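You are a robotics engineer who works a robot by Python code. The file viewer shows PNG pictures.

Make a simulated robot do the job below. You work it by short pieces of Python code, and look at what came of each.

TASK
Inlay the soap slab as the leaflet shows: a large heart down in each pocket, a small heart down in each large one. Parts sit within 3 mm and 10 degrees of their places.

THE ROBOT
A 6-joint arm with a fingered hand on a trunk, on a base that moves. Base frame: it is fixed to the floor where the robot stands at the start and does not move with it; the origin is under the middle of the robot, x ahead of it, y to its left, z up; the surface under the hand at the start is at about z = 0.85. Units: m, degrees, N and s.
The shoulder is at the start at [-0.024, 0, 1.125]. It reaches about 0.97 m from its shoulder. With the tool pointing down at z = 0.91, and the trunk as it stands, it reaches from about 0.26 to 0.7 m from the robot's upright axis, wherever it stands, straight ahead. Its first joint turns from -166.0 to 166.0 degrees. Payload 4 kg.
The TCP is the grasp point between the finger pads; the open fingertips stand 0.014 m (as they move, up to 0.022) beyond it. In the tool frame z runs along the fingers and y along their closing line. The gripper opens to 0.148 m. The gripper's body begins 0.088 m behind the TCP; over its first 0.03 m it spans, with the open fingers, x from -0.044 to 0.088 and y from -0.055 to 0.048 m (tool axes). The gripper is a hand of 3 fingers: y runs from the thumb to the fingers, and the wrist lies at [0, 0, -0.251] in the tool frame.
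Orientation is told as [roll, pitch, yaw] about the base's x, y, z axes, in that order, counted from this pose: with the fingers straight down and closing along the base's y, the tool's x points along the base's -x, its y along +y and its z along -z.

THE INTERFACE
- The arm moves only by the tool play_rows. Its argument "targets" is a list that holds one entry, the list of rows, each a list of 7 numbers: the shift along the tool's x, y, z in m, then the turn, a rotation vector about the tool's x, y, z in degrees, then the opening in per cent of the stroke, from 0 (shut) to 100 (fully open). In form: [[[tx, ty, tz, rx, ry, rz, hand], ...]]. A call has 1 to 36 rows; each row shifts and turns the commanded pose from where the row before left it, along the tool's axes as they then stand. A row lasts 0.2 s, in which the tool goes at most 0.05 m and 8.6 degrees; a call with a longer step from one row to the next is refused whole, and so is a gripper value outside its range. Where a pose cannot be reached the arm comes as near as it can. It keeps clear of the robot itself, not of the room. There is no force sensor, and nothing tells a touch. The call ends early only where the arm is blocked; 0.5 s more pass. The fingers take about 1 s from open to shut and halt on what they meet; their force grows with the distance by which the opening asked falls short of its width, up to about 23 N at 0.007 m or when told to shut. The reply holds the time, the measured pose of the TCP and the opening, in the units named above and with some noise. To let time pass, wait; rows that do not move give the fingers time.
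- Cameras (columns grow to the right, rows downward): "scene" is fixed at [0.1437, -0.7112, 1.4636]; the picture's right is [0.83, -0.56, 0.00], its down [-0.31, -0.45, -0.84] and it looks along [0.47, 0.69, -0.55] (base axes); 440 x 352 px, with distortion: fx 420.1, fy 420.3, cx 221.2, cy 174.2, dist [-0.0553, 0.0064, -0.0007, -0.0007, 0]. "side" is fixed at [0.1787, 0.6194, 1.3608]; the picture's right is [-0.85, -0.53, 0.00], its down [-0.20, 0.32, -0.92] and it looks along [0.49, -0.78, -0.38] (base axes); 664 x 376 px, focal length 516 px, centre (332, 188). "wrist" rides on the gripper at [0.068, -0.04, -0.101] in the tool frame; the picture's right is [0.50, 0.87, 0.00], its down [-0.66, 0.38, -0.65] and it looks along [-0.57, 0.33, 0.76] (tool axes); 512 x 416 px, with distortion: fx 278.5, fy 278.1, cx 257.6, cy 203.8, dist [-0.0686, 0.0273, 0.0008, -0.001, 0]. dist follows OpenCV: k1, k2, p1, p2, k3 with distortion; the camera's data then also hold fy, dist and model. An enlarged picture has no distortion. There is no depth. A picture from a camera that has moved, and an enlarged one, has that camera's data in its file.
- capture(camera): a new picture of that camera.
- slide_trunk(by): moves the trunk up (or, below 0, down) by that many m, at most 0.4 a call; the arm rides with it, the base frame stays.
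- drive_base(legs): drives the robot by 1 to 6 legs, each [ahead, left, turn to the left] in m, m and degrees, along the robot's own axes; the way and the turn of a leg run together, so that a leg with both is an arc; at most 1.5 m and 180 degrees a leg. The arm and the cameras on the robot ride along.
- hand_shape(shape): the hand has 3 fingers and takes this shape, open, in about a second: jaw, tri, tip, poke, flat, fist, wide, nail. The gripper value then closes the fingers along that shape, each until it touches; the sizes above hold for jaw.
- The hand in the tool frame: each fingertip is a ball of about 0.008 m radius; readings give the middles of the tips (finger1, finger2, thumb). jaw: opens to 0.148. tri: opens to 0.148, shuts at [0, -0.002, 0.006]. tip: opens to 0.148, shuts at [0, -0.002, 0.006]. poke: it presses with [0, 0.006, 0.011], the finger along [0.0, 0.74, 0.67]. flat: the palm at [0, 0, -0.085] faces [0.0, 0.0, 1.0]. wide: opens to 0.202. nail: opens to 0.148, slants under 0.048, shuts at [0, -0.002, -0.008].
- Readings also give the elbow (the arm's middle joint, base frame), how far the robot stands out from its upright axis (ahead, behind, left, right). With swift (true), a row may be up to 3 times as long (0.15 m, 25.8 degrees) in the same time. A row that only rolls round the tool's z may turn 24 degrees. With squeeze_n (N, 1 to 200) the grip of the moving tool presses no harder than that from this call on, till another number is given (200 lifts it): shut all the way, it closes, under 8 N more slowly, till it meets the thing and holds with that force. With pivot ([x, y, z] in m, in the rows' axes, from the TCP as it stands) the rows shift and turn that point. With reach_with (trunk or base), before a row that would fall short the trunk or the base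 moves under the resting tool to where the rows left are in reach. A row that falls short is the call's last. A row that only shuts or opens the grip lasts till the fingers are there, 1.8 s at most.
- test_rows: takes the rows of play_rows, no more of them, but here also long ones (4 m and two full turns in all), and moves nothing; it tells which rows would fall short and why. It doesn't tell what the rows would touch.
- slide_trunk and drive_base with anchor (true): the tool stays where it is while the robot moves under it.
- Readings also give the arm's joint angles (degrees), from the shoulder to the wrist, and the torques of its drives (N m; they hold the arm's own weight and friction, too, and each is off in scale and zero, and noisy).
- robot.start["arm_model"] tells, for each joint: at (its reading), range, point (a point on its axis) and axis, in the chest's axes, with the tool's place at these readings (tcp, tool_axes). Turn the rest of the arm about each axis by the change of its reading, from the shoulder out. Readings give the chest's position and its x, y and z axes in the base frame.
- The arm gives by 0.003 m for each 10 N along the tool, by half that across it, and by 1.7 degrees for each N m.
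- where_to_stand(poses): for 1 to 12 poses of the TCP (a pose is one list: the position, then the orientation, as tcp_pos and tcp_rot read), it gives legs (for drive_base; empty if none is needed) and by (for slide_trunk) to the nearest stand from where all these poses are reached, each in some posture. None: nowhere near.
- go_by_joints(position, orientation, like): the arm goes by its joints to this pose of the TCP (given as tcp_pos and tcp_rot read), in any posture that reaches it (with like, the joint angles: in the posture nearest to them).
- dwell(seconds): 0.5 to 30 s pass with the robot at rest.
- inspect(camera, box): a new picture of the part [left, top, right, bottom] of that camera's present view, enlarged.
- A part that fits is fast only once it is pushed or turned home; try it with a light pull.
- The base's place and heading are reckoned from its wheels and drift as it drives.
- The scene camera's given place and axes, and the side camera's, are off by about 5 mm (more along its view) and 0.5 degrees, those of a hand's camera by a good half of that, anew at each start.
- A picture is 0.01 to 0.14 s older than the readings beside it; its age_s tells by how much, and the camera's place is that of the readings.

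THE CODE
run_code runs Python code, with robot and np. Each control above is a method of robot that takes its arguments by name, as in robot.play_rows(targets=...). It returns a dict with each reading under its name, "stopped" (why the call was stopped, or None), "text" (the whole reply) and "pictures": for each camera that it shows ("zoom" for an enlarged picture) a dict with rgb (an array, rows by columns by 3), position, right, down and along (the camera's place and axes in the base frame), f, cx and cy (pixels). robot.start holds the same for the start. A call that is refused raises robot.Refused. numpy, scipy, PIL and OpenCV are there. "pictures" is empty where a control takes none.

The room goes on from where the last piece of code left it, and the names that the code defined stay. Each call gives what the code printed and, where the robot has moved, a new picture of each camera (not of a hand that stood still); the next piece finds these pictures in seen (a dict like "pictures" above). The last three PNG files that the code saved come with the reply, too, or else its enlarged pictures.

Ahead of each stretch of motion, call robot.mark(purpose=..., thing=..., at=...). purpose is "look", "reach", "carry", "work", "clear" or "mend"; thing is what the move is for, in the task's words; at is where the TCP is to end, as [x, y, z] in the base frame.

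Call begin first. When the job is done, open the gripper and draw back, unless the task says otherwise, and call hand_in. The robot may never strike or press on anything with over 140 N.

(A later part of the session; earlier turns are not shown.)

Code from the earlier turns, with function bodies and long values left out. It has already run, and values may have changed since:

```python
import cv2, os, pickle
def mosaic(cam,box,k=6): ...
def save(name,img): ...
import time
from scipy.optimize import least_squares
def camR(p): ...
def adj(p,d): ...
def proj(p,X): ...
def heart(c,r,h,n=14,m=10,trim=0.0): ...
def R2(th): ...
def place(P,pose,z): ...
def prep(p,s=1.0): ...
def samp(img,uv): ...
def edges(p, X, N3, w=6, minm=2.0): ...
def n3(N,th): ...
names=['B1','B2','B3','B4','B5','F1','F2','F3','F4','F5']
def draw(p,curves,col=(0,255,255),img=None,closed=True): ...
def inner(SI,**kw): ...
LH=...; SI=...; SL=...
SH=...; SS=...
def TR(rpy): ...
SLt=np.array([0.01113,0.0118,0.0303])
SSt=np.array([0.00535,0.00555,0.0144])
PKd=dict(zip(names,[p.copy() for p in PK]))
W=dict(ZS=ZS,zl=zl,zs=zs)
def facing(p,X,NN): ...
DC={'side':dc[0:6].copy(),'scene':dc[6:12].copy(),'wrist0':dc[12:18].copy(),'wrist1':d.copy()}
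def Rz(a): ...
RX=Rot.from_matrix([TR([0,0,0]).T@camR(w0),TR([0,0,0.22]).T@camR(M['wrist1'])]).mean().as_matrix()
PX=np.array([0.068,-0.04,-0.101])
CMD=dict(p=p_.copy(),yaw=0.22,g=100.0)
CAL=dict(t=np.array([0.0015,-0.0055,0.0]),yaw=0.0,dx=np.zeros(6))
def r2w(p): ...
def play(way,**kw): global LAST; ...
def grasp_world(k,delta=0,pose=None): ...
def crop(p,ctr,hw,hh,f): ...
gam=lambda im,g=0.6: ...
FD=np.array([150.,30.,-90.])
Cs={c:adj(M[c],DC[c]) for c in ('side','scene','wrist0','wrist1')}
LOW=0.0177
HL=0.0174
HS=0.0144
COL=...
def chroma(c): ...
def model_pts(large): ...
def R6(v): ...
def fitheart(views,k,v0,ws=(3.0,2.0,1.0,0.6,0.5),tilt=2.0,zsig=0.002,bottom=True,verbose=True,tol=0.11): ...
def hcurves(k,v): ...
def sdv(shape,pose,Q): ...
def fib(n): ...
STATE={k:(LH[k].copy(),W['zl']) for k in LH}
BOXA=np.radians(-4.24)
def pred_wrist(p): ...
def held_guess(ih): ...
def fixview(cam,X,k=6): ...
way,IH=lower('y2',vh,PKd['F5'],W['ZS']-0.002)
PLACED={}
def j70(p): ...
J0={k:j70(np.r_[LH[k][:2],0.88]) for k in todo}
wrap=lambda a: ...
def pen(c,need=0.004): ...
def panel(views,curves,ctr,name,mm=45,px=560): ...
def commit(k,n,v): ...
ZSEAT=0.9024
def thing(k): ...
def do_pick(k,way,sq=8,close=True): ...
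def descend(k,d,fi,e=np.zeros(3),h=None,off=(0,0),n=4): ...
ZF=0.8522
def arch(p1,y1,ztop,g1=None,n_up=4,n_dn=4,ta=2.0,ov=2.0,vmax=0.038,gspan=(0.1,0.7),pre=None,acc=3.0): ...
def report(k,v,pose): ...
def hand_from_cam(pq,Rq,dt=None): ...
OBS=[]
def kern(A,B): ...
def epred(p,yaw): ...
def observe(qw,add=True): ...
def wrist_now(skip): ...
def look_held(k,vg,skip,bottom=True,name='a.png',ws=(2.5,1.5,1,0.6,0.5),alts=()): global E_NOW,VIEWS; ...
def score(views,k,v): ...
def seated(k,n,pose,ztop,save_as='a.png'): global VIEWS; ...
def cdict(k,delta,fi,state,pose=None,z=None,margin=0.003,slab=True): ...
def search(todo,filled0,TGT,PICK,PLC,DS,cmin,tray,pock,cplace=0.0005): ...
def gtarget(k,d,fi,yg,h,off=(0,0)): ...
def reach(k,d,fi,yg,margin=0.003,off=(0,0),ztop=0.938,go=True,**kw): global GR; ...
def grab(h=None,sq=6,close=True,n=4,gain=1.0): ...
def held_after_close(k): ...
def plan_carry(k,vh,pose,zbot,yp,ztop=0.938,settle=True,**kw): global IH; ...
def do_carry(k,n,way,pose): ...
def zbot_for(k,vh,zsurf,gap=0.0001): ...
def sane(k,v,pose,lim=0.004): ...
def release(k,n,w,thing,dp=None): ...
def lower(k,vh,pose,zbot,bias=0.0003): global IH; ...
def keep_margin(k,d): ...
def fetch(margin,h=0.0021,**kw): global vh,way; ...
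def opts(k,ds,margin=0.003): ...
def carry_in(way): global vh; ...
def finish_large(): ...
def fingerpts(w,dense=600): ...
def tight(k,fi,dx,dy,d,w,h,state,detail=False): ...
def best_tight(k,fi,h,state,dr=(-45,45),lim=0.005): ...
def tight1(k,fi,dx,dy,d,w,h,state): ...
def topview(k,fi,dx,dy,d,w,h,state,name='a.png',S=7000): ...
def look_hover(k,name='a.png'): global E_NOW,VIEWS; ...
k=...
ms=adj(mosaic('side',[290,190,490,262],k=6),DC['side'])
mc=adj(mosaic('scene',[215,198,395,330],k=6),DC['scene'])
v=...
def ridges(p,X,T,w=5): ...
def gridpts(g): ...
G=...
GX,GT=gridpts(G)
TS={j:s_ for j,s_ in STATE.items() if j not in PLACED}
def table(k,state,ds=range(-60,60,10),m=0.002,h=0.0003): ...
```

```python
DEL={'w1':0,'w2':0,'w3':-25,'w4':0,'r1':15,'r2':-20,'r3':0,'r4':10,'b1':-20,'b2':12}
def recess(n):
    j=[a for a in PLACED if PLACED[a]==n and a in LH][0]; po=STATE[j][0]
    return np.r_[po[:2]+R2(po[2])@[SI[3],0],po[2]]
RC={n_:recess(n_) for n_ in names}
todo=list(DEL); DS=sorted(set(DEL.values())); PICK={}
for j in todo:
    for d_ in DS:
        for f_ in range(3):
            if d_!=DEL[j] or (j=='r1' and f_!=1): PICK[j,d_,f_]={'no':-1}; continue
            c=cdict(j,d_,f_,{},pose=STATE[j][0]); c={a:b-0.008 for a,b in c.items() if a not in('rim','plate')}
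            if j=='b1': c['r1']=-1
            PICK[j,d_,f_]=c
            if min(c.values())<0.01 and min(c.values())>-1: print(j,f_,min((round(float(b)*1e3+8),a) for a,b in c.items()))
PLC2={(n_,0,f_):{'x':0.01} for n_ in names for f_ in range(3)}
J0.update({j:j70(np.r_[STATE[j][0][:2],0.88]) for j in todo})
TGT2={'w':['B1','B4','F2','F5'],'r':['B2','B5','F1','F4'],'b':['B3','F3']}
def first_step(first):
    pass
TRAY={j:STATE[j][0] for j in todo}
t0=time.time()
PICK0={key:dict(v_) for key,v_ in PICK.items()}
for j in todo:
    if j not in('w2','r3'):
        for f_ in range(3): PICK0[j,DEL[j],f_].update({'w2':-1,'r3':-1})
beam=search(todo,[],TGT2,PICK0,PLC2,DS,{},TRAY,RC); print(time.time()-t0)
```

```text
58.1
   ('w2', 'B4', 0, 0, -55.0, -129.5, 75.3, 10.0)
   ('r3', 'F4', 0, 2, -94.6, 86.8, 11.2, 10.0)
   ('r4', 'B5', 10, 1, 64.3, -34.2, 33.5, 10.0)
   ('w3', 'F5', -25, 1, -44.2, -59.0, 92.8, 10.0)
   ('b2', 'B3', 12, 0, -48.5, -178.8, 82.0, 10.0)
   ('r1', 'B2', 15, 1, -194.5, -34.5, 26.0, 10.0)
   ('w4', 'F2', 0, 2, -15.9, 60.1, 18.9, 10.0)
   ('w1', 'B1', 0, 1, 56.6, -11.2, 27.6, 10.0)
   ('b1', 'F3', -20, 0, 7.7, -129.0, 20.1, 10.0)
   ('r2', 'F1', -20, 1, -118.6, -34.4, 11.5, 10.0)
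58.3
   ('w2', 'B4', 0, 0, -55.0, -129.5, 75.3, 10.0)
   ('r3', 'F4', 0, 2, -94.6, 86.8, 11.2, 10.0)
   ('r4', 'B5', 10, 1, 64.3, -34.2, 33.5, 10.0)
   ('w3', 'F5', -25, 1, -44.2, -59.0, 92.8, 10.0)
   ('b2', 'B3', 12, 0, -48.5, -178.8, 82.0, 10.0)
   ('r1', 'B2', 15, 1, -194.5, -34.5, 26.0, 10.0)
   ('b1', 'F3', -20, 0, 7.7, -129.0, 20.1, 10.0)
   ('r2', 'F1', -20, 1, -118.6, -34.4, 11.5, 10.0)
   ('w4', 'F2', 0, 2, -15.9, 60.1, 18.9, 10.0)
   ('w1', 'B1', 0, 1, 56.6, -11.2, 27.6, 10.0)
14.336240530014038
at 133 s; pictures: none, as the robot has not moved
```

```python
def capsules(p,Rt_yaw,w):
    out=[]
    for i in range(3):
        tau=np.radians((46+(45-w*1e3)*0.55) if i<2 else (26+(45-w*1e3)*0.33)); ax=np.array([np.sin(tau),0,np.cos(tau)]); o=np.array([np.cos(tau),0,-np.sin(tau)])
        ball=np.array([w/2+0.0085,0,-0.006]); c=ball+0.0026*o; dip=ball+0.0215*ax; pip=np.array([0.0566+(w-0.045)*0.3,0,0.039]); base=np.array([0.036,0,0.088]); R=Rz(Rt_yaw+FD[i])
        for a,b,r_ in ((c,c+0.012*ax,0.0106),(dip,pip,0.0115),(pip,base,0.0135)): out.append((p+R@a,p+R@b,r_))
    return out
def hidden(X,cpos,caps):
    d=cpos-X; d/=np.linalg.norm(d,axis=1,keepdims=True); h=np.zeros(len(X),bool)
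    for a,b,r_ in caps:
        for t in np.linspace(0,1,max(3,int(np.linalg.norm(b-a)/0.004))):
            q=a+(b-a)*t-X; s=np.maximum((q*d).sum(1),0); h|=np.linalg.norm(q-s[:,None]*d,axis=1)<r_
    return h
def hid_prism(X,cpos,shape,pose,z0,z1):
    d=cpos-X; h=np.zeros(len(X),bool)
    for z in np.linspace(z0,z1,7):
        t=(z-X[:,2])/d[:,2]; h|=(t>0)&(sdv(shape,pose,X[:,:2]+t[:,None]*d[:,:2])<0.0005)
    return h
def static_pts(skip):
    out=[]
    for j,(po,top) in STATE.items():
        if j in skip: continue
        if j in LH:
            P,N=heart(*SL,trim=1,n=22,m=16); out.append((j,'out',place(P,po,top),n3(N,po[2])))
            P,N=inner(SI,trim=1,n=12,m=12); out.append((j,'in',place(P,po,top),n3(N,po[2])))
        else:
            P,N=heart(*SS,trim=1,n=14,m=12); out.append((j,'out',place(P,po,top),n3(N,po[2])))
    return out
def joint(k,vg,wf,bottom=True,tilt=2.0,zsig=0.002,ws=(2.0,1.2,0.8,0.6,0.5),mw=None,fixed=None,static_self=False,verbose=True):
    # fits the hand camera and heart k together; wf: the fingers' true opening
    global VIEWS,E_NOW
    mw=mw or mosaic('wrist',[60,20,460,330],k=3); prep(mw)
    if 'close' not in mw: mw['close']=robot.inspect(camera='wrist',box=[208,135,310,218])['pictures']['zoom'] if k in SH else None
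    fixed=fixed or [fixview('side',vg[:3]),fixview('scene',vg[:3])]
    Rt=TR([0,0,CMD['yaw']]); ph_=r2w(CMD['p'])+epred(CMD['p'],CMD['yaw']); q0=dict(mw); q0['position']=ph_+Rt@PX; q0['right'],q0['down'],q0['along']=(Rt@RX).T; q0=adj(q0,CAL['dx'])
    q2=pred_wrist(mw)
    if np.linalg.norm(q2['position']-q0['position'])>0.006: print('  !! reading far from aim',((q2['position']-q0['position'])*1e3).round(1)); q0=q2
    def closeup(q):
        if mw['close'] is None: return q
        c=mw['close']; prep(c,1.5); c=dict(c); c.update({a:q[a] for a in('position','right','down','along')}); return c
    cs=static_pts([k]); SX=np.vstack([c[2] for c in cs]); SN=np.vstack([c[3] for c in cs]); so=np.concatenate([np.full(len(c[2]),c[1]=='out') for c in cs]); sc_=np.vstack([np.tile(chroma(COL[c[0][0]]),(len(c[2]),1)) for c in cs])
    kind,P,N=model_pts(k in LH); col=chroma(COL[k[0]]); u=np.r_[np.zeros(6),vg]; shp=SLt if k in LH else SSt; H=HL if k in LH else HS
    for wmm in ws:
        q=adj(q0,u[:6]); v=u[6:]; hp,_=hand_from_cam(q['position'],camR(q)); caps=capsules(hp,CMD['yaw'],wf); w=max(3,wmm*5.5)
        e,n_,ok,_=edges(q,SX,SN,w=w); ok&=((SX-q['position'])@q['along']>0.03)&~(so&(facing(q,SX,SN)>0.1))&~hidden(SX,q['position'],caps)&~hid_prism(SX,q['position'],shp,v[[0,1,5]],v[2]-H,v[2])
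        for j,(po,top) in STATE.items():
            if j in SH and j in PLACED and j!=k: ok&=~((SX[:,2]<top-0.002)&hid_prism(SX,q['position'],SSt,po,top-0.009,top))
        ok&=np.linalg.norm(chroma(samp(prep(q),e+np.where(so,-1,1)[:,None]*n_*2.5))-sc_,axis=1)<0.13
        ge,gn,gok,_=ridges(q,GX,GT,w); gok&=((GX-q['position'])@q['along']>0.03)&~hidden(GX,q['position'],caps)
        AX=np.r_[SX[ok],GX[gok]]; Ae=np.r_[e[ok],ge[gok]]; An=np.r_[n_[ok],gn[gok]]
        X=P@R6(v).T+v[:3]; NN=N@R6(v).T; ob=[]
        for p in [closeup(q)]+fixed:
            sc=p['f']/((v[:3]-p['position'])@p['along'])*1e-3; e2,n2,o2,_=edges(p,X,NN,w=max(3,wmm*sc),minm=1.0); fc=facing(p,X,NN)
            o2&=np.where(kind=='top',fc<0.1,np.where(kind=='bot',(fc>0.45)&bottom,True))&~hidden(X,p['position'],[(a,b,r_-0.0005) for a,b,r_ in caps])
            o2&=np.linalg.norm(chroma(samp(prep(p),e2+np.where(kind=='in',1,-1)[:,None]*n2*max(2.5,0.5*sc)))-col,axis=1)<0.12
            ob.append((p,e2,n2,o2,sc))
        def f(u):
            q=adj(q0,u[:6]); X=P@R6(u[6:]).T+u[6:9]; r=[((proj(q,AX)-Ae)*An).sum(1)/0.5] if len(AX) else []
            for i,(p,e2,n2,o2,sc) in enumerate(ob):
                if i==0: p=dict(p); p.update({a:q[a] for a in('position','right','down','along')})
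                r.append(((proj(p,X[o2])-e2[o2])*n2[o2]).sum(1)/sc/(0.08 if i==0 else 0.12)*np.where(kind[o2]=='bot',0.5,1))
            return np.concatenate(r)
        fs=max(1,wmm*2)
        def g(u):
            r=f(u); return np.r_[np.sign(r)*fs*np.sqrt(np.log1p((r/fs)**2)),u[:3]/0.001,u[3:6]/np.radians(0.12),u[9:11]/np.radians(tilt),(u[8]-vg[2])/zsig]
        s=least_squares(g,u,x_scale=[1e-3]*3+[3e-3]*3+[1e-3]*3+[0.03]*3); u=s.x
    q=adj(q0,u[:6]); v=u[6:]; VIEWS=[closeup(q)]+fixed; sd=np.sqrt(np.diag(np.linalg.inv(s.jac.T@s.jac))); rr=f(u); i0=len(AX)
    meds=[]
    for o in ob: m=int(o[3].sum()); meds.append(round(float(np.median(abs(rr[i0:i0+m]))),1) if m else None); i0+=m
    mw['q']=q; mw['fixed']=fixed; globals()['MW']=mw
    if verbose: print(k,'pos',(v[:3]*1e3).round(2),'tilt',np.degrees(v[3:5]).round(1),'yaw',np.degrees(v[5]).round(1),'| marks',int(ok.sum()),int(gok.sum()),'med',round(float(np.median(abs(rr[:len(AX)]))),1) if len(AX) else None,'| n',[int(o[3].sum()) for o in ob],meds,'sd',(sd[6:9]*1e3).round(2),np.degrees(sd[9:]).round(1))
    return v,q,sum(int((abs(rr[len(AX):])<1.5).sum()) for _ in [0])
vg=np.array([*STATE['y1'][0][:2],ZSEAT,0,0,STATE['y1'][0][2]])
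t0=time.time(); v,q,sc=joint('y1',vg,0.037,bottom=False); observe(q,add=False); print(time.time()-t0)
save('a.png',gam(draw(q,[GX[:110],GX[110:166],GX[166:222],GX[222:278],GX[278:]]+hcurves('y1',v)[:-1],closed=False)))
```

```text
y1 pos [611.71 104.62 902.45] tilt [0.  0.2] yaw -4.4 | marks 21 106 med 0.4 | n [65, 35, 22] [0.5, 0.7, 0.7] sd [0.03 0.03 0.04] [0.1 0.1 0.1]
  hand off aim mm [-0.48  2.54 -0.71] foreseen [ 0.11  2.2  -1.26] yaw 0.22
9.967405319213867
at 133 s; pictures: a.png
```

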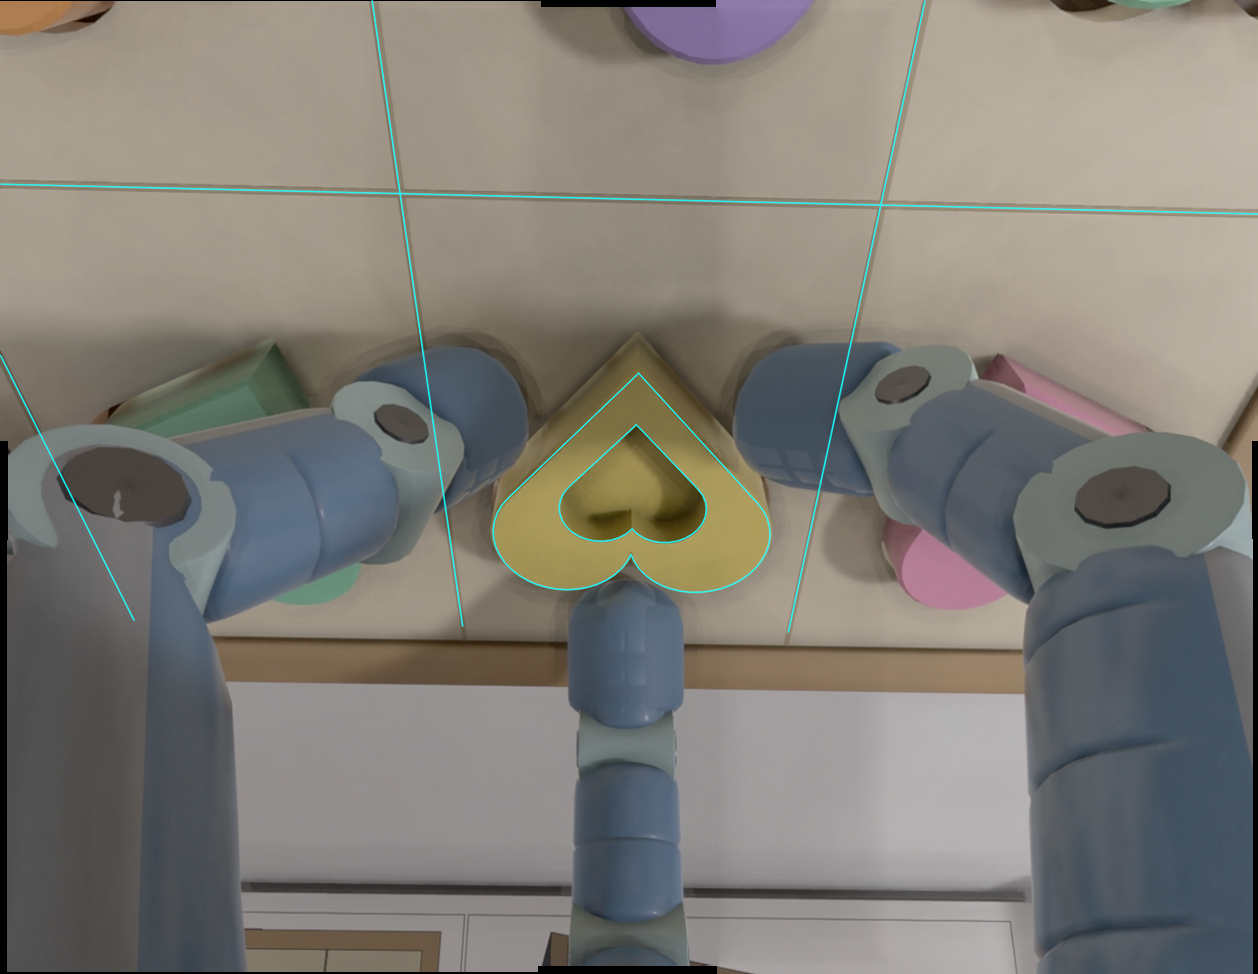

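```python
def look_hover(k,name='a.png'):
    global E_NOW
    po,top=STATE[k]; vg=np.array([*po[:2],top,0,0,po[2]])
    v,q,_=joint(k,vg,CMD['g']*0.00148,tilt=0.1,zsig=0.0001,ws=(2.5,1.5,1.0,0.6,0.5))
    print('  heart off its known place mm',((v[:3]-vg[:3])*1e3).round(2),'deg',np.degrees(v[5]-vg[5]).round(1))
    E_NOW=observe(q); print('  tips above floor mm',round((r2w(CMD['p'])[2]+E_NOW[2]-LOW-ZF)*1e3,2)); panel(VIEWS,hcurves(k,v),v[:3],name,mm=32)
    return v,E_NOW
def look_held(k,vg,skip=None,bottom=True,name='a.png',ws=(2.0,1.2,0.8,0.6,0.5),alts=()):
    global E_NOW
    best=None; mw=None; fx=None
    for a in (0,)+tuple(alts):
        g=np.array(vg); cu=np.array([-0.003,0]); c=g[:2]+R2(g[5])@cu; g[5]+=np.radians(a); g[:2]=c-R2(g[5])@cu
        v,q,sc=joint(k,g,0.0135,bottom=bottom,ws=ws,mw=mw,fixed=fx,tilt=3,verbose=False); mw=MW; fx=mw['fixed']
        if best is None or sc>best[0]: best=(sc,v)
    v,q,sc=joint(k,best[1],0.0135,bottom=bottom,ws=(0.8,0.6,0.5),mw=mw,fixed=fx,tilt=3)
    print('  off guess mm',((v[:3]-vg[:3])*1e3).round(2),'deg',np.degrees(v[5]-vg[5]).round(1),'score',round(score(VIEWS[:1],k,v),2))
    E_NOW=observe(q); hz=r2w(CMD['p'])+E_NOW; print('  in hand mm',(Rz(CMD['yaw']+FD[GR['fi']]).T@(v[:3]-hz)*1e3).round(2),'deg',round(float(wrap(np.degrees(v[5])-CMD['yaw']-FD[GR['fi']])),1))
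    panel(VIEWS,hcurves(k,v)[:None if bottom else -1],v[:3],name,mm=28)
    return v
def relook_large(js):
    for j in js:
        po,top=STATE[j]; vg=np.array([*po[:2],ZSEAT,0,0,po[2]]); vs=[fixview('side',vg[:3]),fixview('scene',vg[:3])]
        v=fitheart(vs,j,vg,ws=(1.5,1,0.6,0.5),bottom=False,tilt=0.3,zsig=0.0005,verbose=False); sc=[round(score([p],j,v),2) for p in vs]
        print(j,PLACED[j],'moved',((v[:3]-vg[:3])*1e3).round(2),np.degrees(v[5]-vg[5]).round(1),'vs pocket',((v[:2]-PKd[PLACED[j]][:2])*1e3).round(2),np.degrees(v[5]-PKd[PLACED[j]][2]).round(1),sc)
        if min(sc)>0.6: STATE[j]=(v[[0,1,5]],v[2])
        RC[PLACED[j]]=recess(PLACED[j])
k,n,d,fi,yg,yp='w2','B4',0,0,-55.0,-129.5
v=reach(k,d,fi,yg,margin=0.003)
relook_large([j for j in PLACED if j in LH])
```

```text
clear 2y1 6y1 13y1 17y1 17g2 17v1 17v1 17o1 17o1 19o1 27box 46box 74box 87rim 60rim 24w2 14w2 10w2
w2 rows 18 0.036 1.7 every row is in reach
t 136.9 err mm [-1.1 -1.6 -0.7] tilt [0.2, 0.0] yaw err 0.3 width 0.0201 j7 -52.2
[[0.0161, 0.0099, 0.0064], [-0.0163, 0.0086, 0.006], [-0.0005, -0.0187, 0.0058]]
w2 pos [ 556.87 -345.38  867.11] tilt [0. 0.] yaw 94.4 | marks 104 0 med 0.3 | n [23, 25, 20] [0.2, 0.2, 0.5] sd [0.06 0.08 0.05] [0.1 0.1 0.3]
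  heart off its known place mm [-0.16  0.04 -0.09] deg -0.6
  hand off aim mm [-0.09 -1.99 -0.52] foreseen [ 1.06 -1.7  -0.7 ] yaw 0.23
  tips above floor mm 22.18
y2 F5 moved [ 0.02 -0.07  0.02] -0.2 vs pocket [0.53 0.01] 0.1 [0.87, 0.96]
v2 F2 moved [-0.04  0.11  0.05] 0.6 vs pocket [0.77 0.18] -0.1 [0.92, 0.89]
v1 B4 moved [ 0.   -0.06  0.07] -0.3 vs pocket [ 0.23 -0.94] -0.6 [0.9, 0.79]
o1 B5 moved [0.01 0.02 0.02] -0.1 vs pocket [-0.11 -0.6 ] -0.1 [0.9, 0.9]
o2 F3 moved [ 0.08 -0.06 -0.02] -0.7 vs pocket [-0.05  0.35] -0.5 [0.9, 0.91]
p1 F4 moved [0.06 0.1  0.07] -0.0 vs pocket [ 0.11 -0.21] 1.0 [0.89, 0.9]
g2 B3 moved [-0.03  0.04  0.07] 0.0 vs pocket [0.49 0.19] 0.5 [0.88, 0.91]
g1 F1 moved [ 0.16 -0.11 -0.09] -0.6 vs pocket [-1.29 -0.08] -0.7 [0.91, 0.9]
p2 B1 moved [ 0.08  0.06 -0.09] 0.4 vs pocket [-0.79 -0.66] -1.6 [0.91, 0.81]
y1 B2 moved [ 0.02 -0.05  0.  ] -0.2 vs pocket [-0.33 -0.03] -0.5 [0.91, 0.95]
at 137 s; pictures: scene, wrist, side, a.png
```

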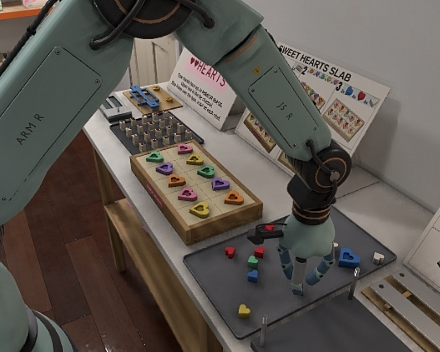

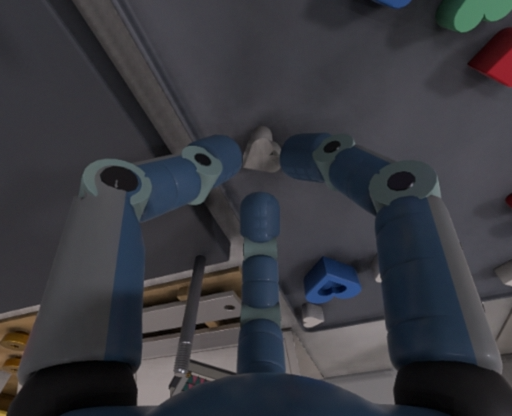

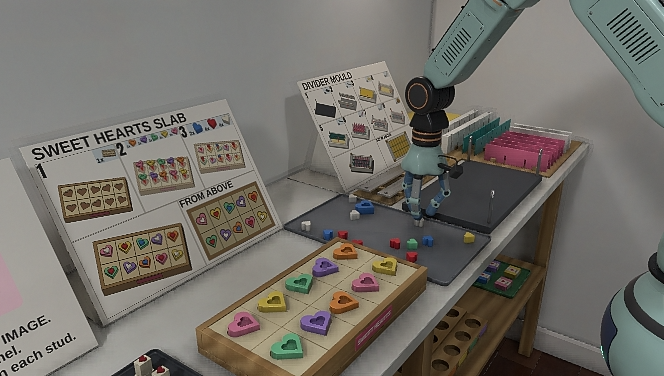

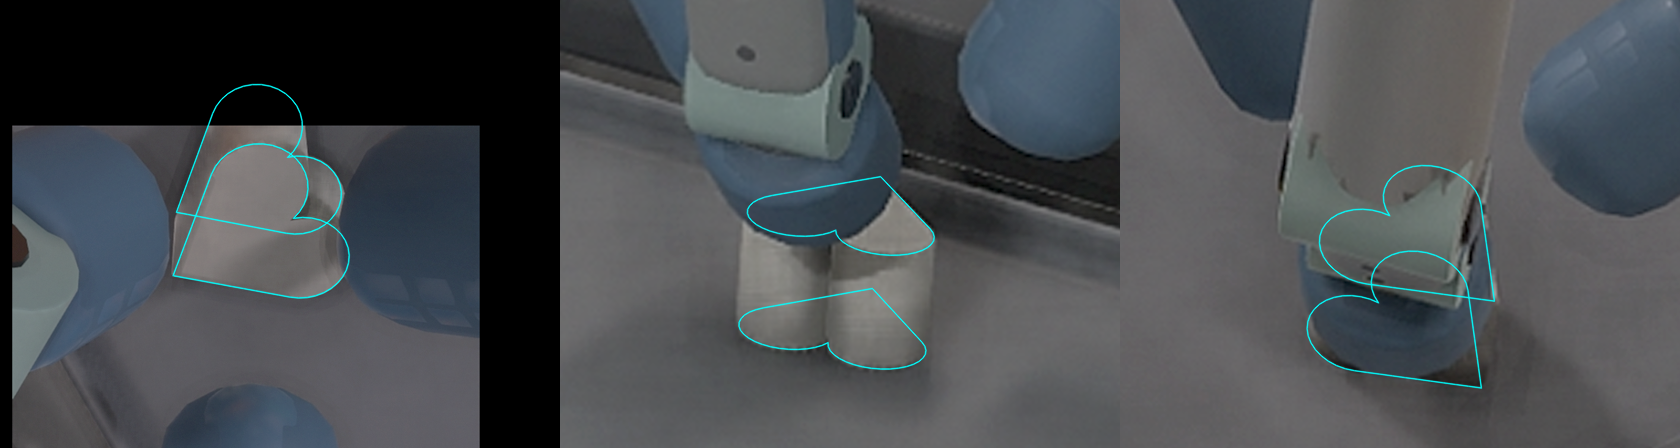

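```python
def tipsil(p,hp,yaw,w):
    out=[]; F=fib(3000)
    for i in range(3):
        tau=np.radians((46+(45-w*1e3)*0.55) if i<2 else (26+(45-w*1e3)*0.33)); ax=np.array([np.sin(tau),0,np.cos(tau)]); o=np.array([np.cos(tau),0,-np.sin(tau)]); y=np.array([0,1.,0])
        c=np.array([w/2+0.0085,0,-0.006])+0.0026*o; a=np.linspace(0,2*np.pi,12,endpoint=False)
        K=np.vstack([c+l*ax+0.00124*(np.cos(a)[:,None]*o+np.sin(a)[:,None]*y) for l in (0,0.016)]); P=(K[:,None]+0.00902*F[None]).reshape(-1,3)
        if i==0: low=P[:,2].min()
        X=P@Rz(yaw+FD[i]).T+hp; uv=proj(p,X).astype(np.float32); out.append(X[cv2.convexHull(uv,returnPoints=False)[:,0]])
    return out,low
hp=r2w(CMD['p'])+E_NOW; ims=[]
for p in VIEWS[1:]:
    q=crop(p,hp-[0,0,0.008],110,85,4); q['rgb']=gam(q['rgb'],0.6); cv,low=tipsil(q,hp,CMD['yaw'],0.021); ims.append(draw(q,cv))
print(low); save('a.png',np.hstack(ims))
```

```text
-0.018315399337547084
at 137 s; pictures: a.png
```

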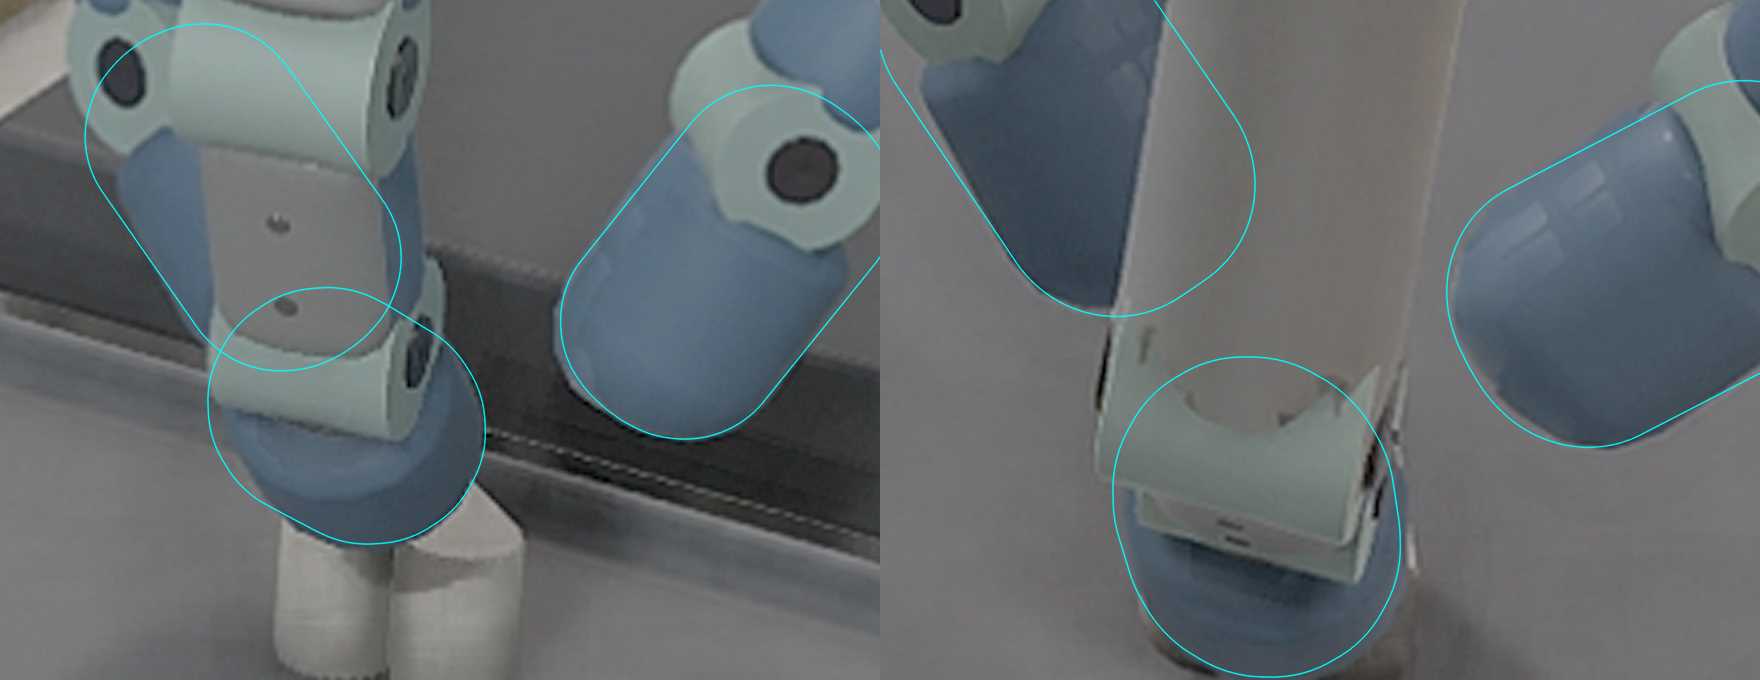

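```python
import inspect as _i
_old_inspect_box=[208,122,310,205]
_joint=joint
def joint(k,vg,wf,mw=None,**kw):
    if mw is None:
        mw=mosaic('wrist',[60,20,460,330],k=3); mw['close']=robot.inspect(camera='wrist',box=_old_inspect_box)['pictures']['zoom'] if k in SH else None
    return _joint(k,vg,wf,mw=mw,**kw)
vh=grab(h=0.0008,sq=4)
```

```text
descend by [  1.    0.3 -21.4] -0.6
clear 8w2 4w2 2w2 2w2
t 138.8 err mm [-1.9 -2.6  0.5] tilt [0.1, -0.1] yaw err 0.37 width 0.0108 j7 -51.8
[[0.013, 0.0071, 0.0061], [-0.0127, 0.0071, 0.0064], [0.0001, -0.0125, 0.0065]]
w2 pos [ 556.97 -344.2   868.08] tilt [-0.2  0.8] yaw 94.2 | marks 63 0 med 0.4 | n [28, 22, 0] [0.2, 0.2, None] sd [0.14 0.26 0.15] [0.5 0.7 0.5]
  off guess mm [0.11 1.18 0.38] deg -0.3 score 0.75
  hand off aim mm [-0.13 -1.89 -0.88] foreseen [ 0.79 -1.76 -0.65] yaw 0.06
  in hand mm [ 4.25 -0.23 -2.26] deg -0.3
at 139 s; pictures: scene, wrist, side, a.png
```

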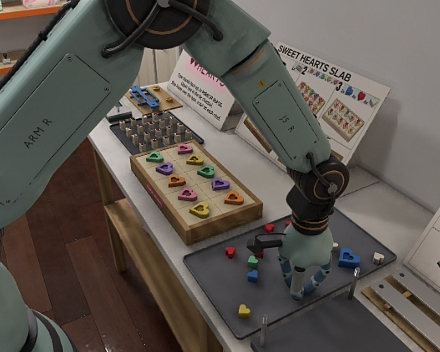

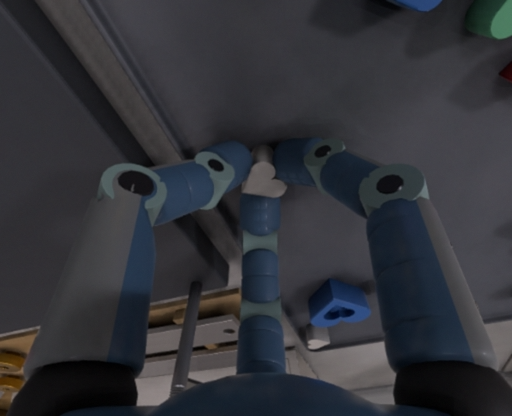

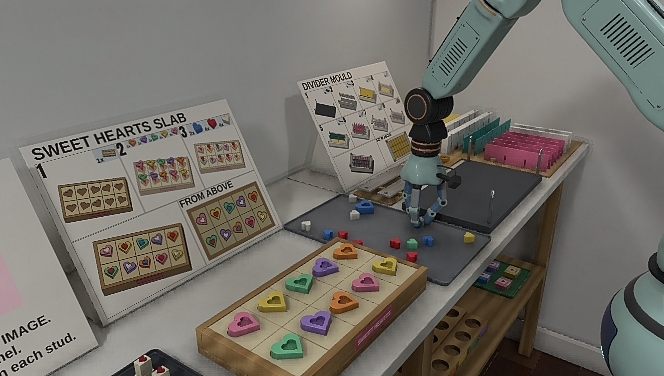

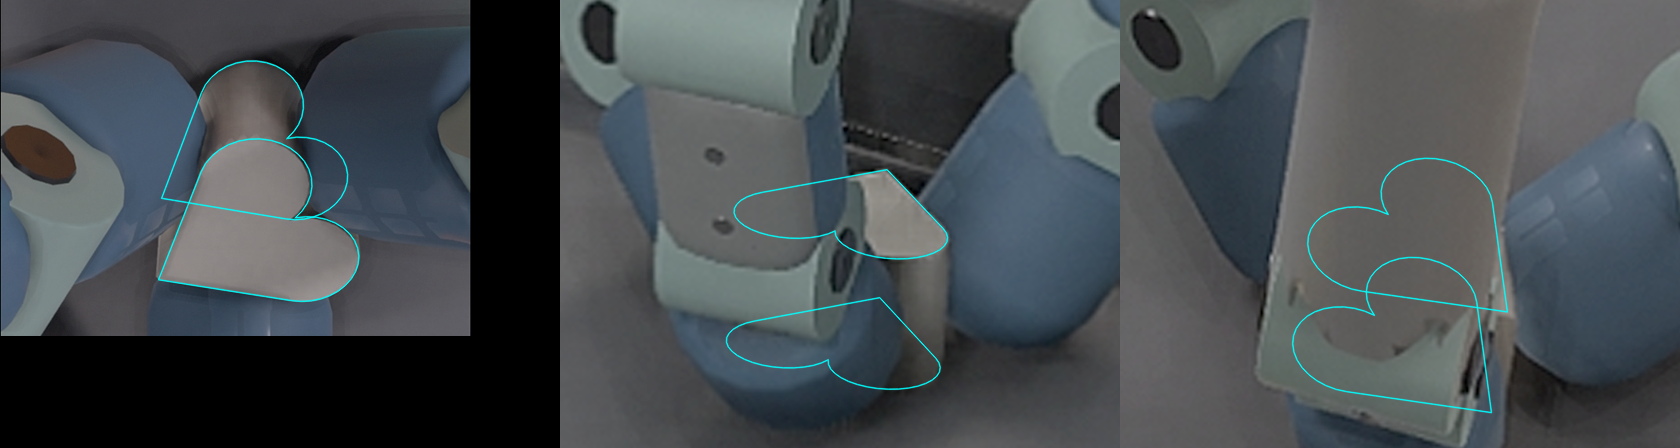

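```python
_old_inspect_box=[208,127,310,210]
def host(n): return [a for a in PLACED if PLACED[a]==n and a in LH][0]
def do_carry(k,n,way,pose,sq=2.5):
    robot.mark(purpose='carry',thing=thing(k),at=[float(a) for a in way[-1][0]-[0,0,0.004]])
    r=play(way+[way[-1]],squeeze_n=sq); print(r['fingertips'])
    v=look_held(k,held_guess(IH),alts=(-10,10) if GR['d'] else ()); report(k,v,pose); return v
way=plan_carry(k,vh,RC[n],ZSEAT+0.004,yp,ztop=0.945,settle=False)
vh=do_carry(k,n,way,RC[n])
q=MW['q']; hs=host(n); hc=hcurves(hs,np.array([*STATE[hs][0][:2],STATE[hs][1],0,0,STATE[hs][0][2]]))[:2]
panel(VIEWS,hc,vh[:3]-[0,0,0.01],'b.png',mm=32)
```

```text
clear 13rim 23rim 45stud 60stud 81stud 95box 67box 45box 32o1 24o1 24o1 24v1 18v1 8v1 3v1
w2 rows 15 0.035 8.0 every row is in reach
t 142.3 err mm [-1.6  0.1 -2. ] tilt [0.0, 0.2] yaw err 0.15 width 0.0116 j7 63.3
[[0.0122, 0.0086, 0.0065], [-0.0127, 0.0071, 0.0064], [0.0001, -0.0125, 0.0065]]
w2 pos [596.46 -24.57 920.36] tilt [ 1.2 -0.2] yaw 21.0 | marks 204 97 med 0.6 | n [27, 16, 25] [0.3, 0.2, 0.5] sd [0.05 0.08 0.03] [0.5 0.5 0.3]
  off guess mm [-0.52 -0.81 -0.43] deg 0.9 score 0.83
  hand off aim mm [ 0.45  0.87 -0.79] foreseen [ 0.94  1.02 -0.83] yaw 0.12
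  in hand mm [ 3.99 -0.82 -2.73] deg 0.6
  vs target: bottom centre off mm [-0.36 -0.71] yaw 0.86 bottom z 905.94
at 142 s; pictures: scene, wrist, side, a.png, b.png
```

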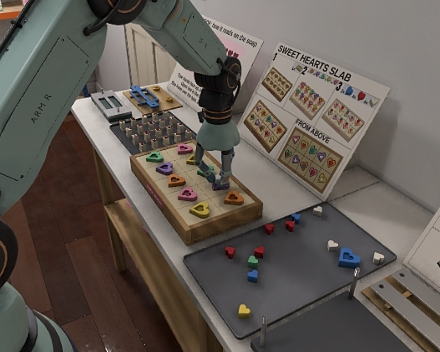

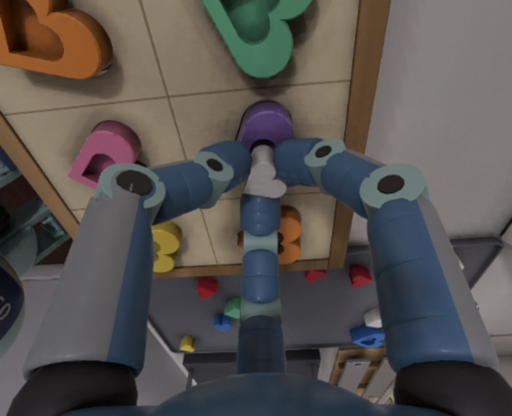

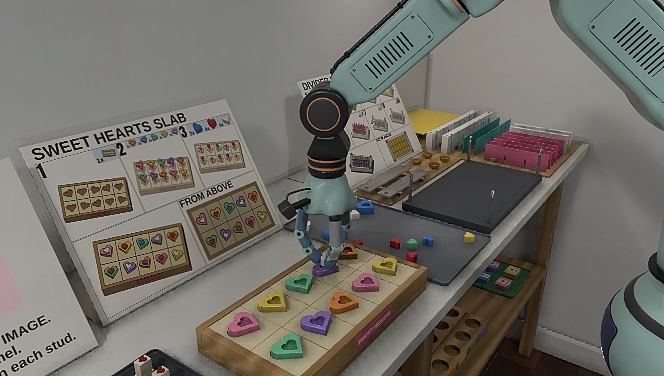

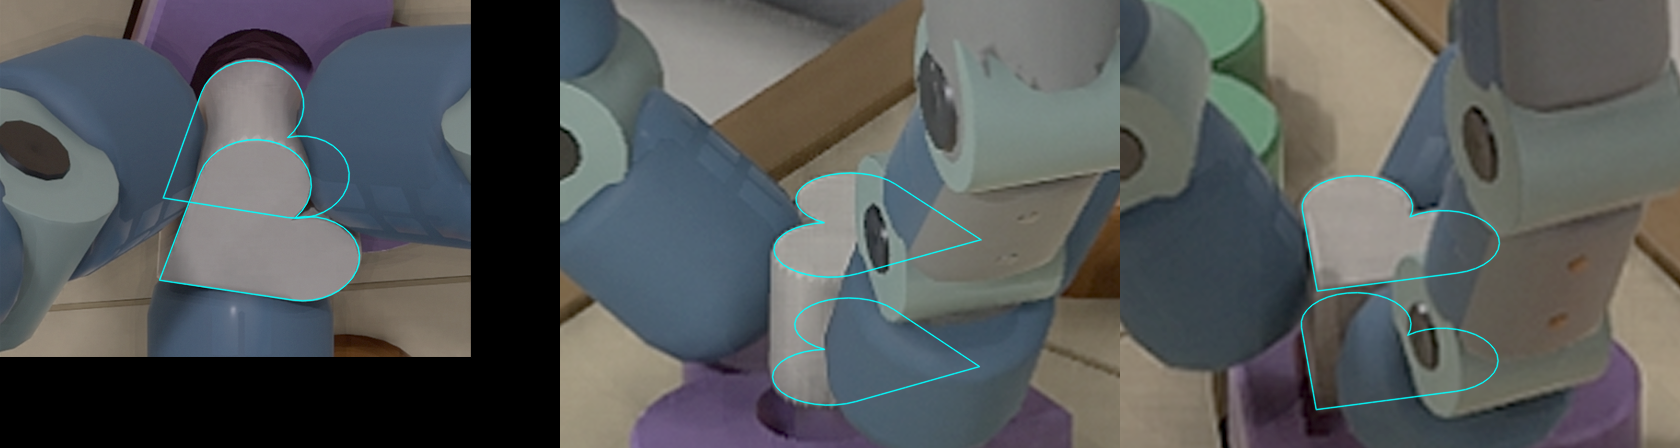

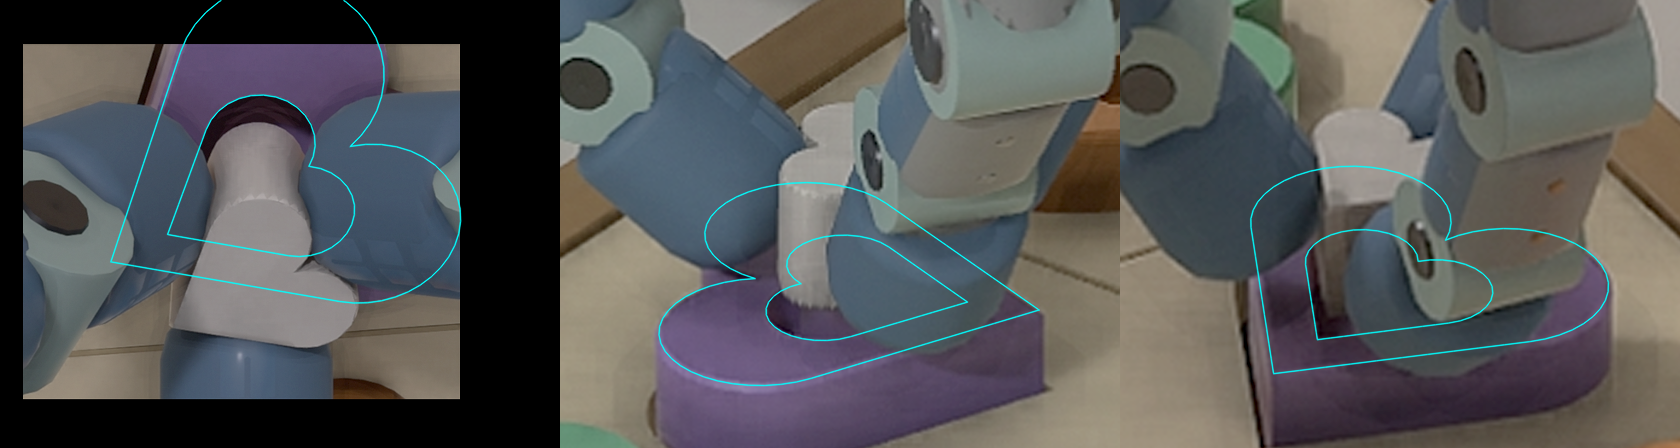

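```python
import inspect as _i
vh=lower(k,vh,RC[n],ZSEAT+0.0002,bias=0)
```

```text
correction mm [ 0.35  0.74 -3.34] deg -0.85 tangential 0.56
t 143.2 err mm [-1.6  0.  -1.2] tilt [0.0, 0.2] yaw err 0.2 width 0.0116 j7 64.2
[[0.0122, 0.0086, 0.0065], [-0.0127, 0.0071, 0.0064], [0.0001, -0.0125, 0.0065]]
w2 pos [596.69 -23.63 917.65] tilt [1.1 0. ] yaw 20.2 | marks 172 100 med 0.6 | n [23, 12, 24] [0.3, 0.4, 0.4] sd [0.05 0.09 0.04] [0.6 0.6 0.4]
  off guess mm [-0.14  0.27  0.63] deg -0.0 score 0.88
  hand off aim mm [ 0.29  1.09 -0.19] foreseen [ 0.84  0.99 -0.82] yaw 0.15
  in hand mm [ 4.02 -0.8  -2.71] deg 0.6
  vs target: bottom centre off mm [-0.2   0.23] yaw -0.03 bottom z 903.24
  radial, tangential residual -0.19 0.03
at 143 s; pictures: scene, wrist, side, a.png
```

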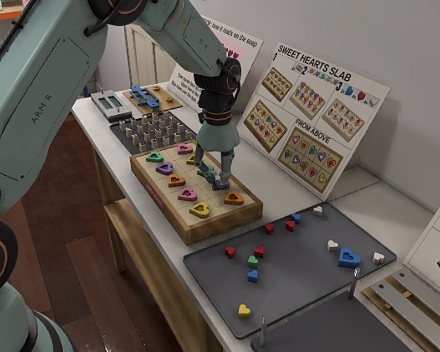

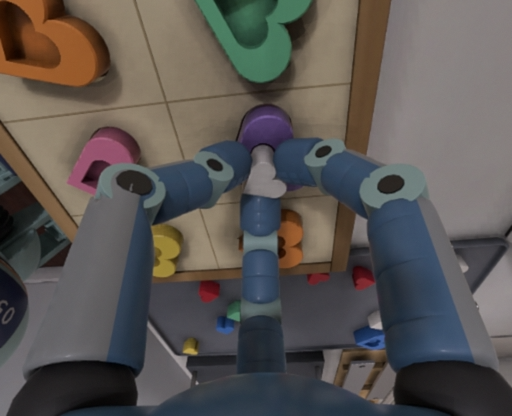

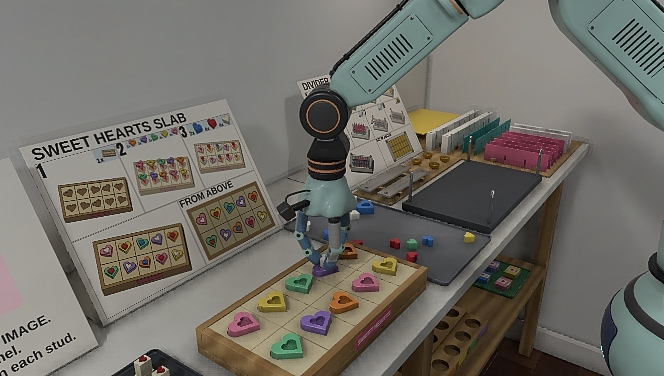

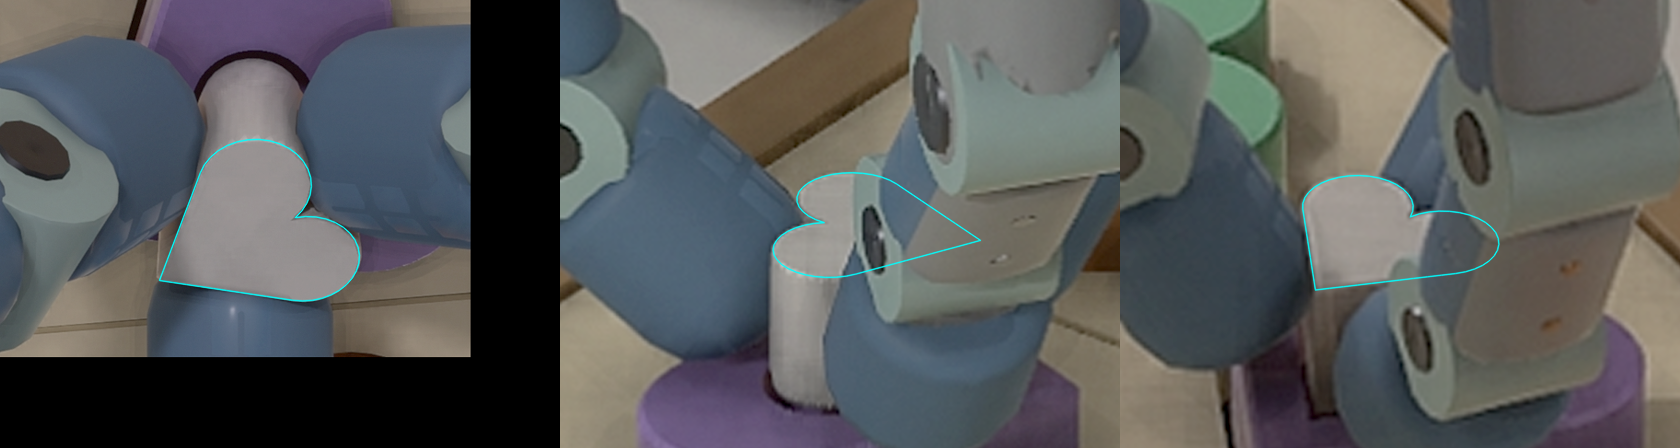

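```python
release(k,n,0.0215,thing(k))
def seated_s(k,n,name='a.png'):
    pose=RC[n]; vg=np.array([*pose[:2],ZSEAT+0.009,0,0,pose[2]])
    v,q,sc=joint(k,vg,CMD['g']*0.00148,bottom=False,tilt=3,ws=(2.5,1.5,1,0.6,0.5))
    print('  off place mm',((v[:3]-vg[:3])*1e3).round(2),'deg',np.degrees(v[5]-vg[5]).round(1),'score',round(score(VIEWS[:1],k,v),2))
    panel(VIEWS,hcurves(k,v)[:-1],v[:3],name,mm=30); return v
v=seated_s(k,n)
```

```text
t 144.2 err mm [-1.6  0.1 -1.1] tilt [0.0, 0.2] yaw err 0.2 width 0.0208 j7 64.2
[[0.0155, 0.0099, 0.0062], [-0.0157, 0.0098, 0.0064], [0.0, -0.0187, 0.0059]]
w2 pos [597.08 -23.77 911.53] tilt [-0.6  0.2] yaw 22.8 | marks 180 106 med 0.5 | n [23, 14, 13] [0.2, 0.2, 0.3] sd [0.05 0.08 0.04] [0.5 0.5 0.4]
  off place mm [ 0.2  -0.18  0.13] deg 2.6 score 0.91
at 144 s; pictures: scene, wrist, side, a.png
```

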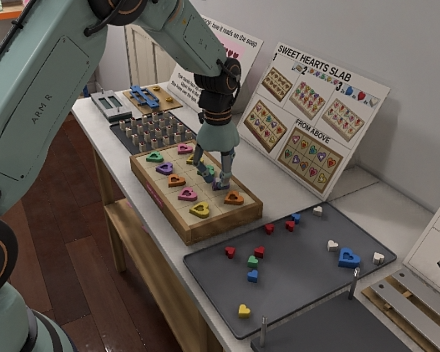

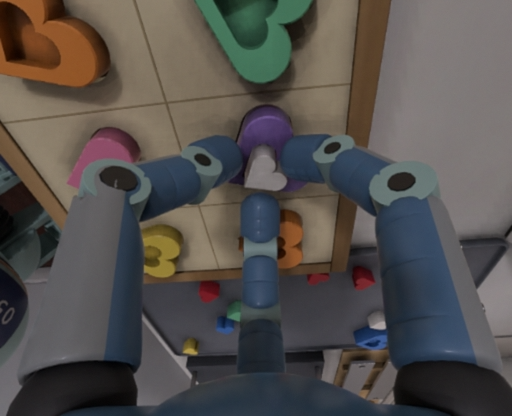

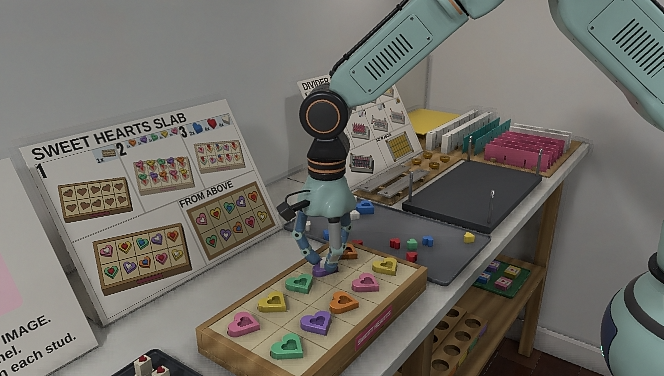

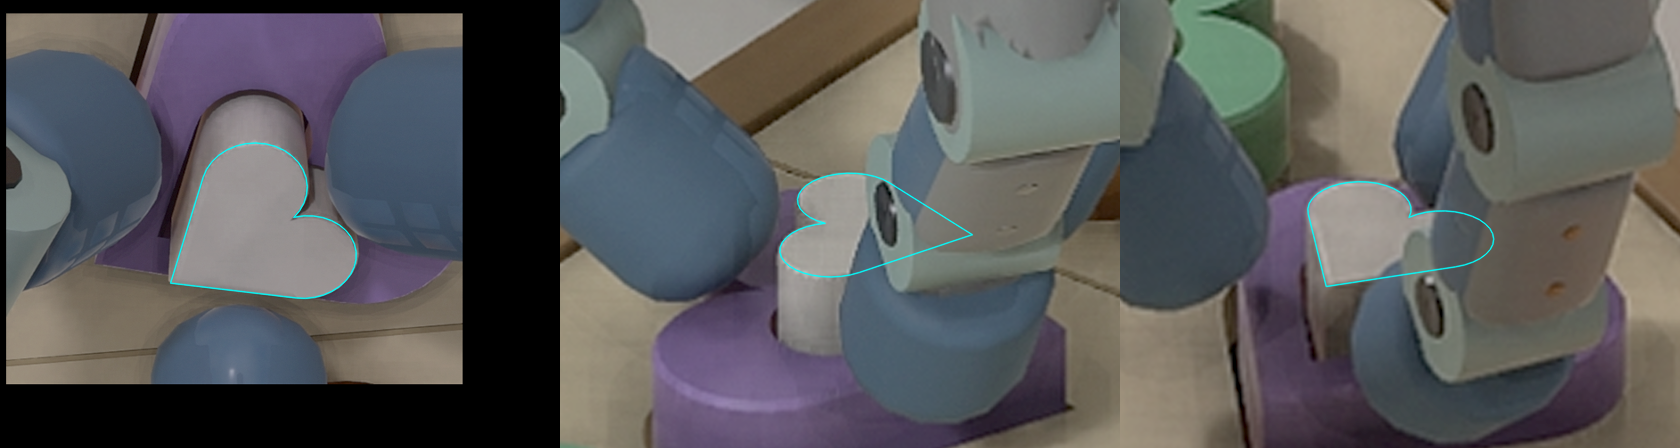

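```python
commit(k,n,v)
k,n,d,fi,yg,yp='r3','F4',0,2,-94.6,86.8
print(keep_margin(k,d))
v=reach(k,d,fi,yg,margin=keep_margin(k,d),ztop=0.945)
```

```text
0.0029288397355409137
clear 1w2 5w2 11w2 15w2 24o1 24o1 27box 26box 27box 16r3 11r3
r3 rows 11 0.034 6.3 every row is in reach
t 147.0 err mm [-2.6 -0.8 -0.2] tilt [0.0, 0.1] yaw err -0.07 width 0.0211 j7 9.3
[[0.0155, 0.0099, 0.0062], [-0.0166, 0.0091, 0.0052], [0.0, -0.0187, 0.0059]]
r3 pos [ 505.89 -195.65  867.18] tilt [-0.  0.] yaw -184.4 | marks 64 0 med 0.2 | n [22, 17, 28] [0.2, 0.4, 0.7] sd [0.06 0.05 0.04] [0.1 0.1 0.3]
  heart off its known place mm [-0.02 -0.07 -0.02] deg 0.2
  hand off aim mm [ 0.34 -0.71 -0.3 ] foreseen [ 0.5  -0.36 -0.75] yaw -0.08
  tips above floor mm 22.44
at 147 s; pictures: scene, wrist, side, a.png
```

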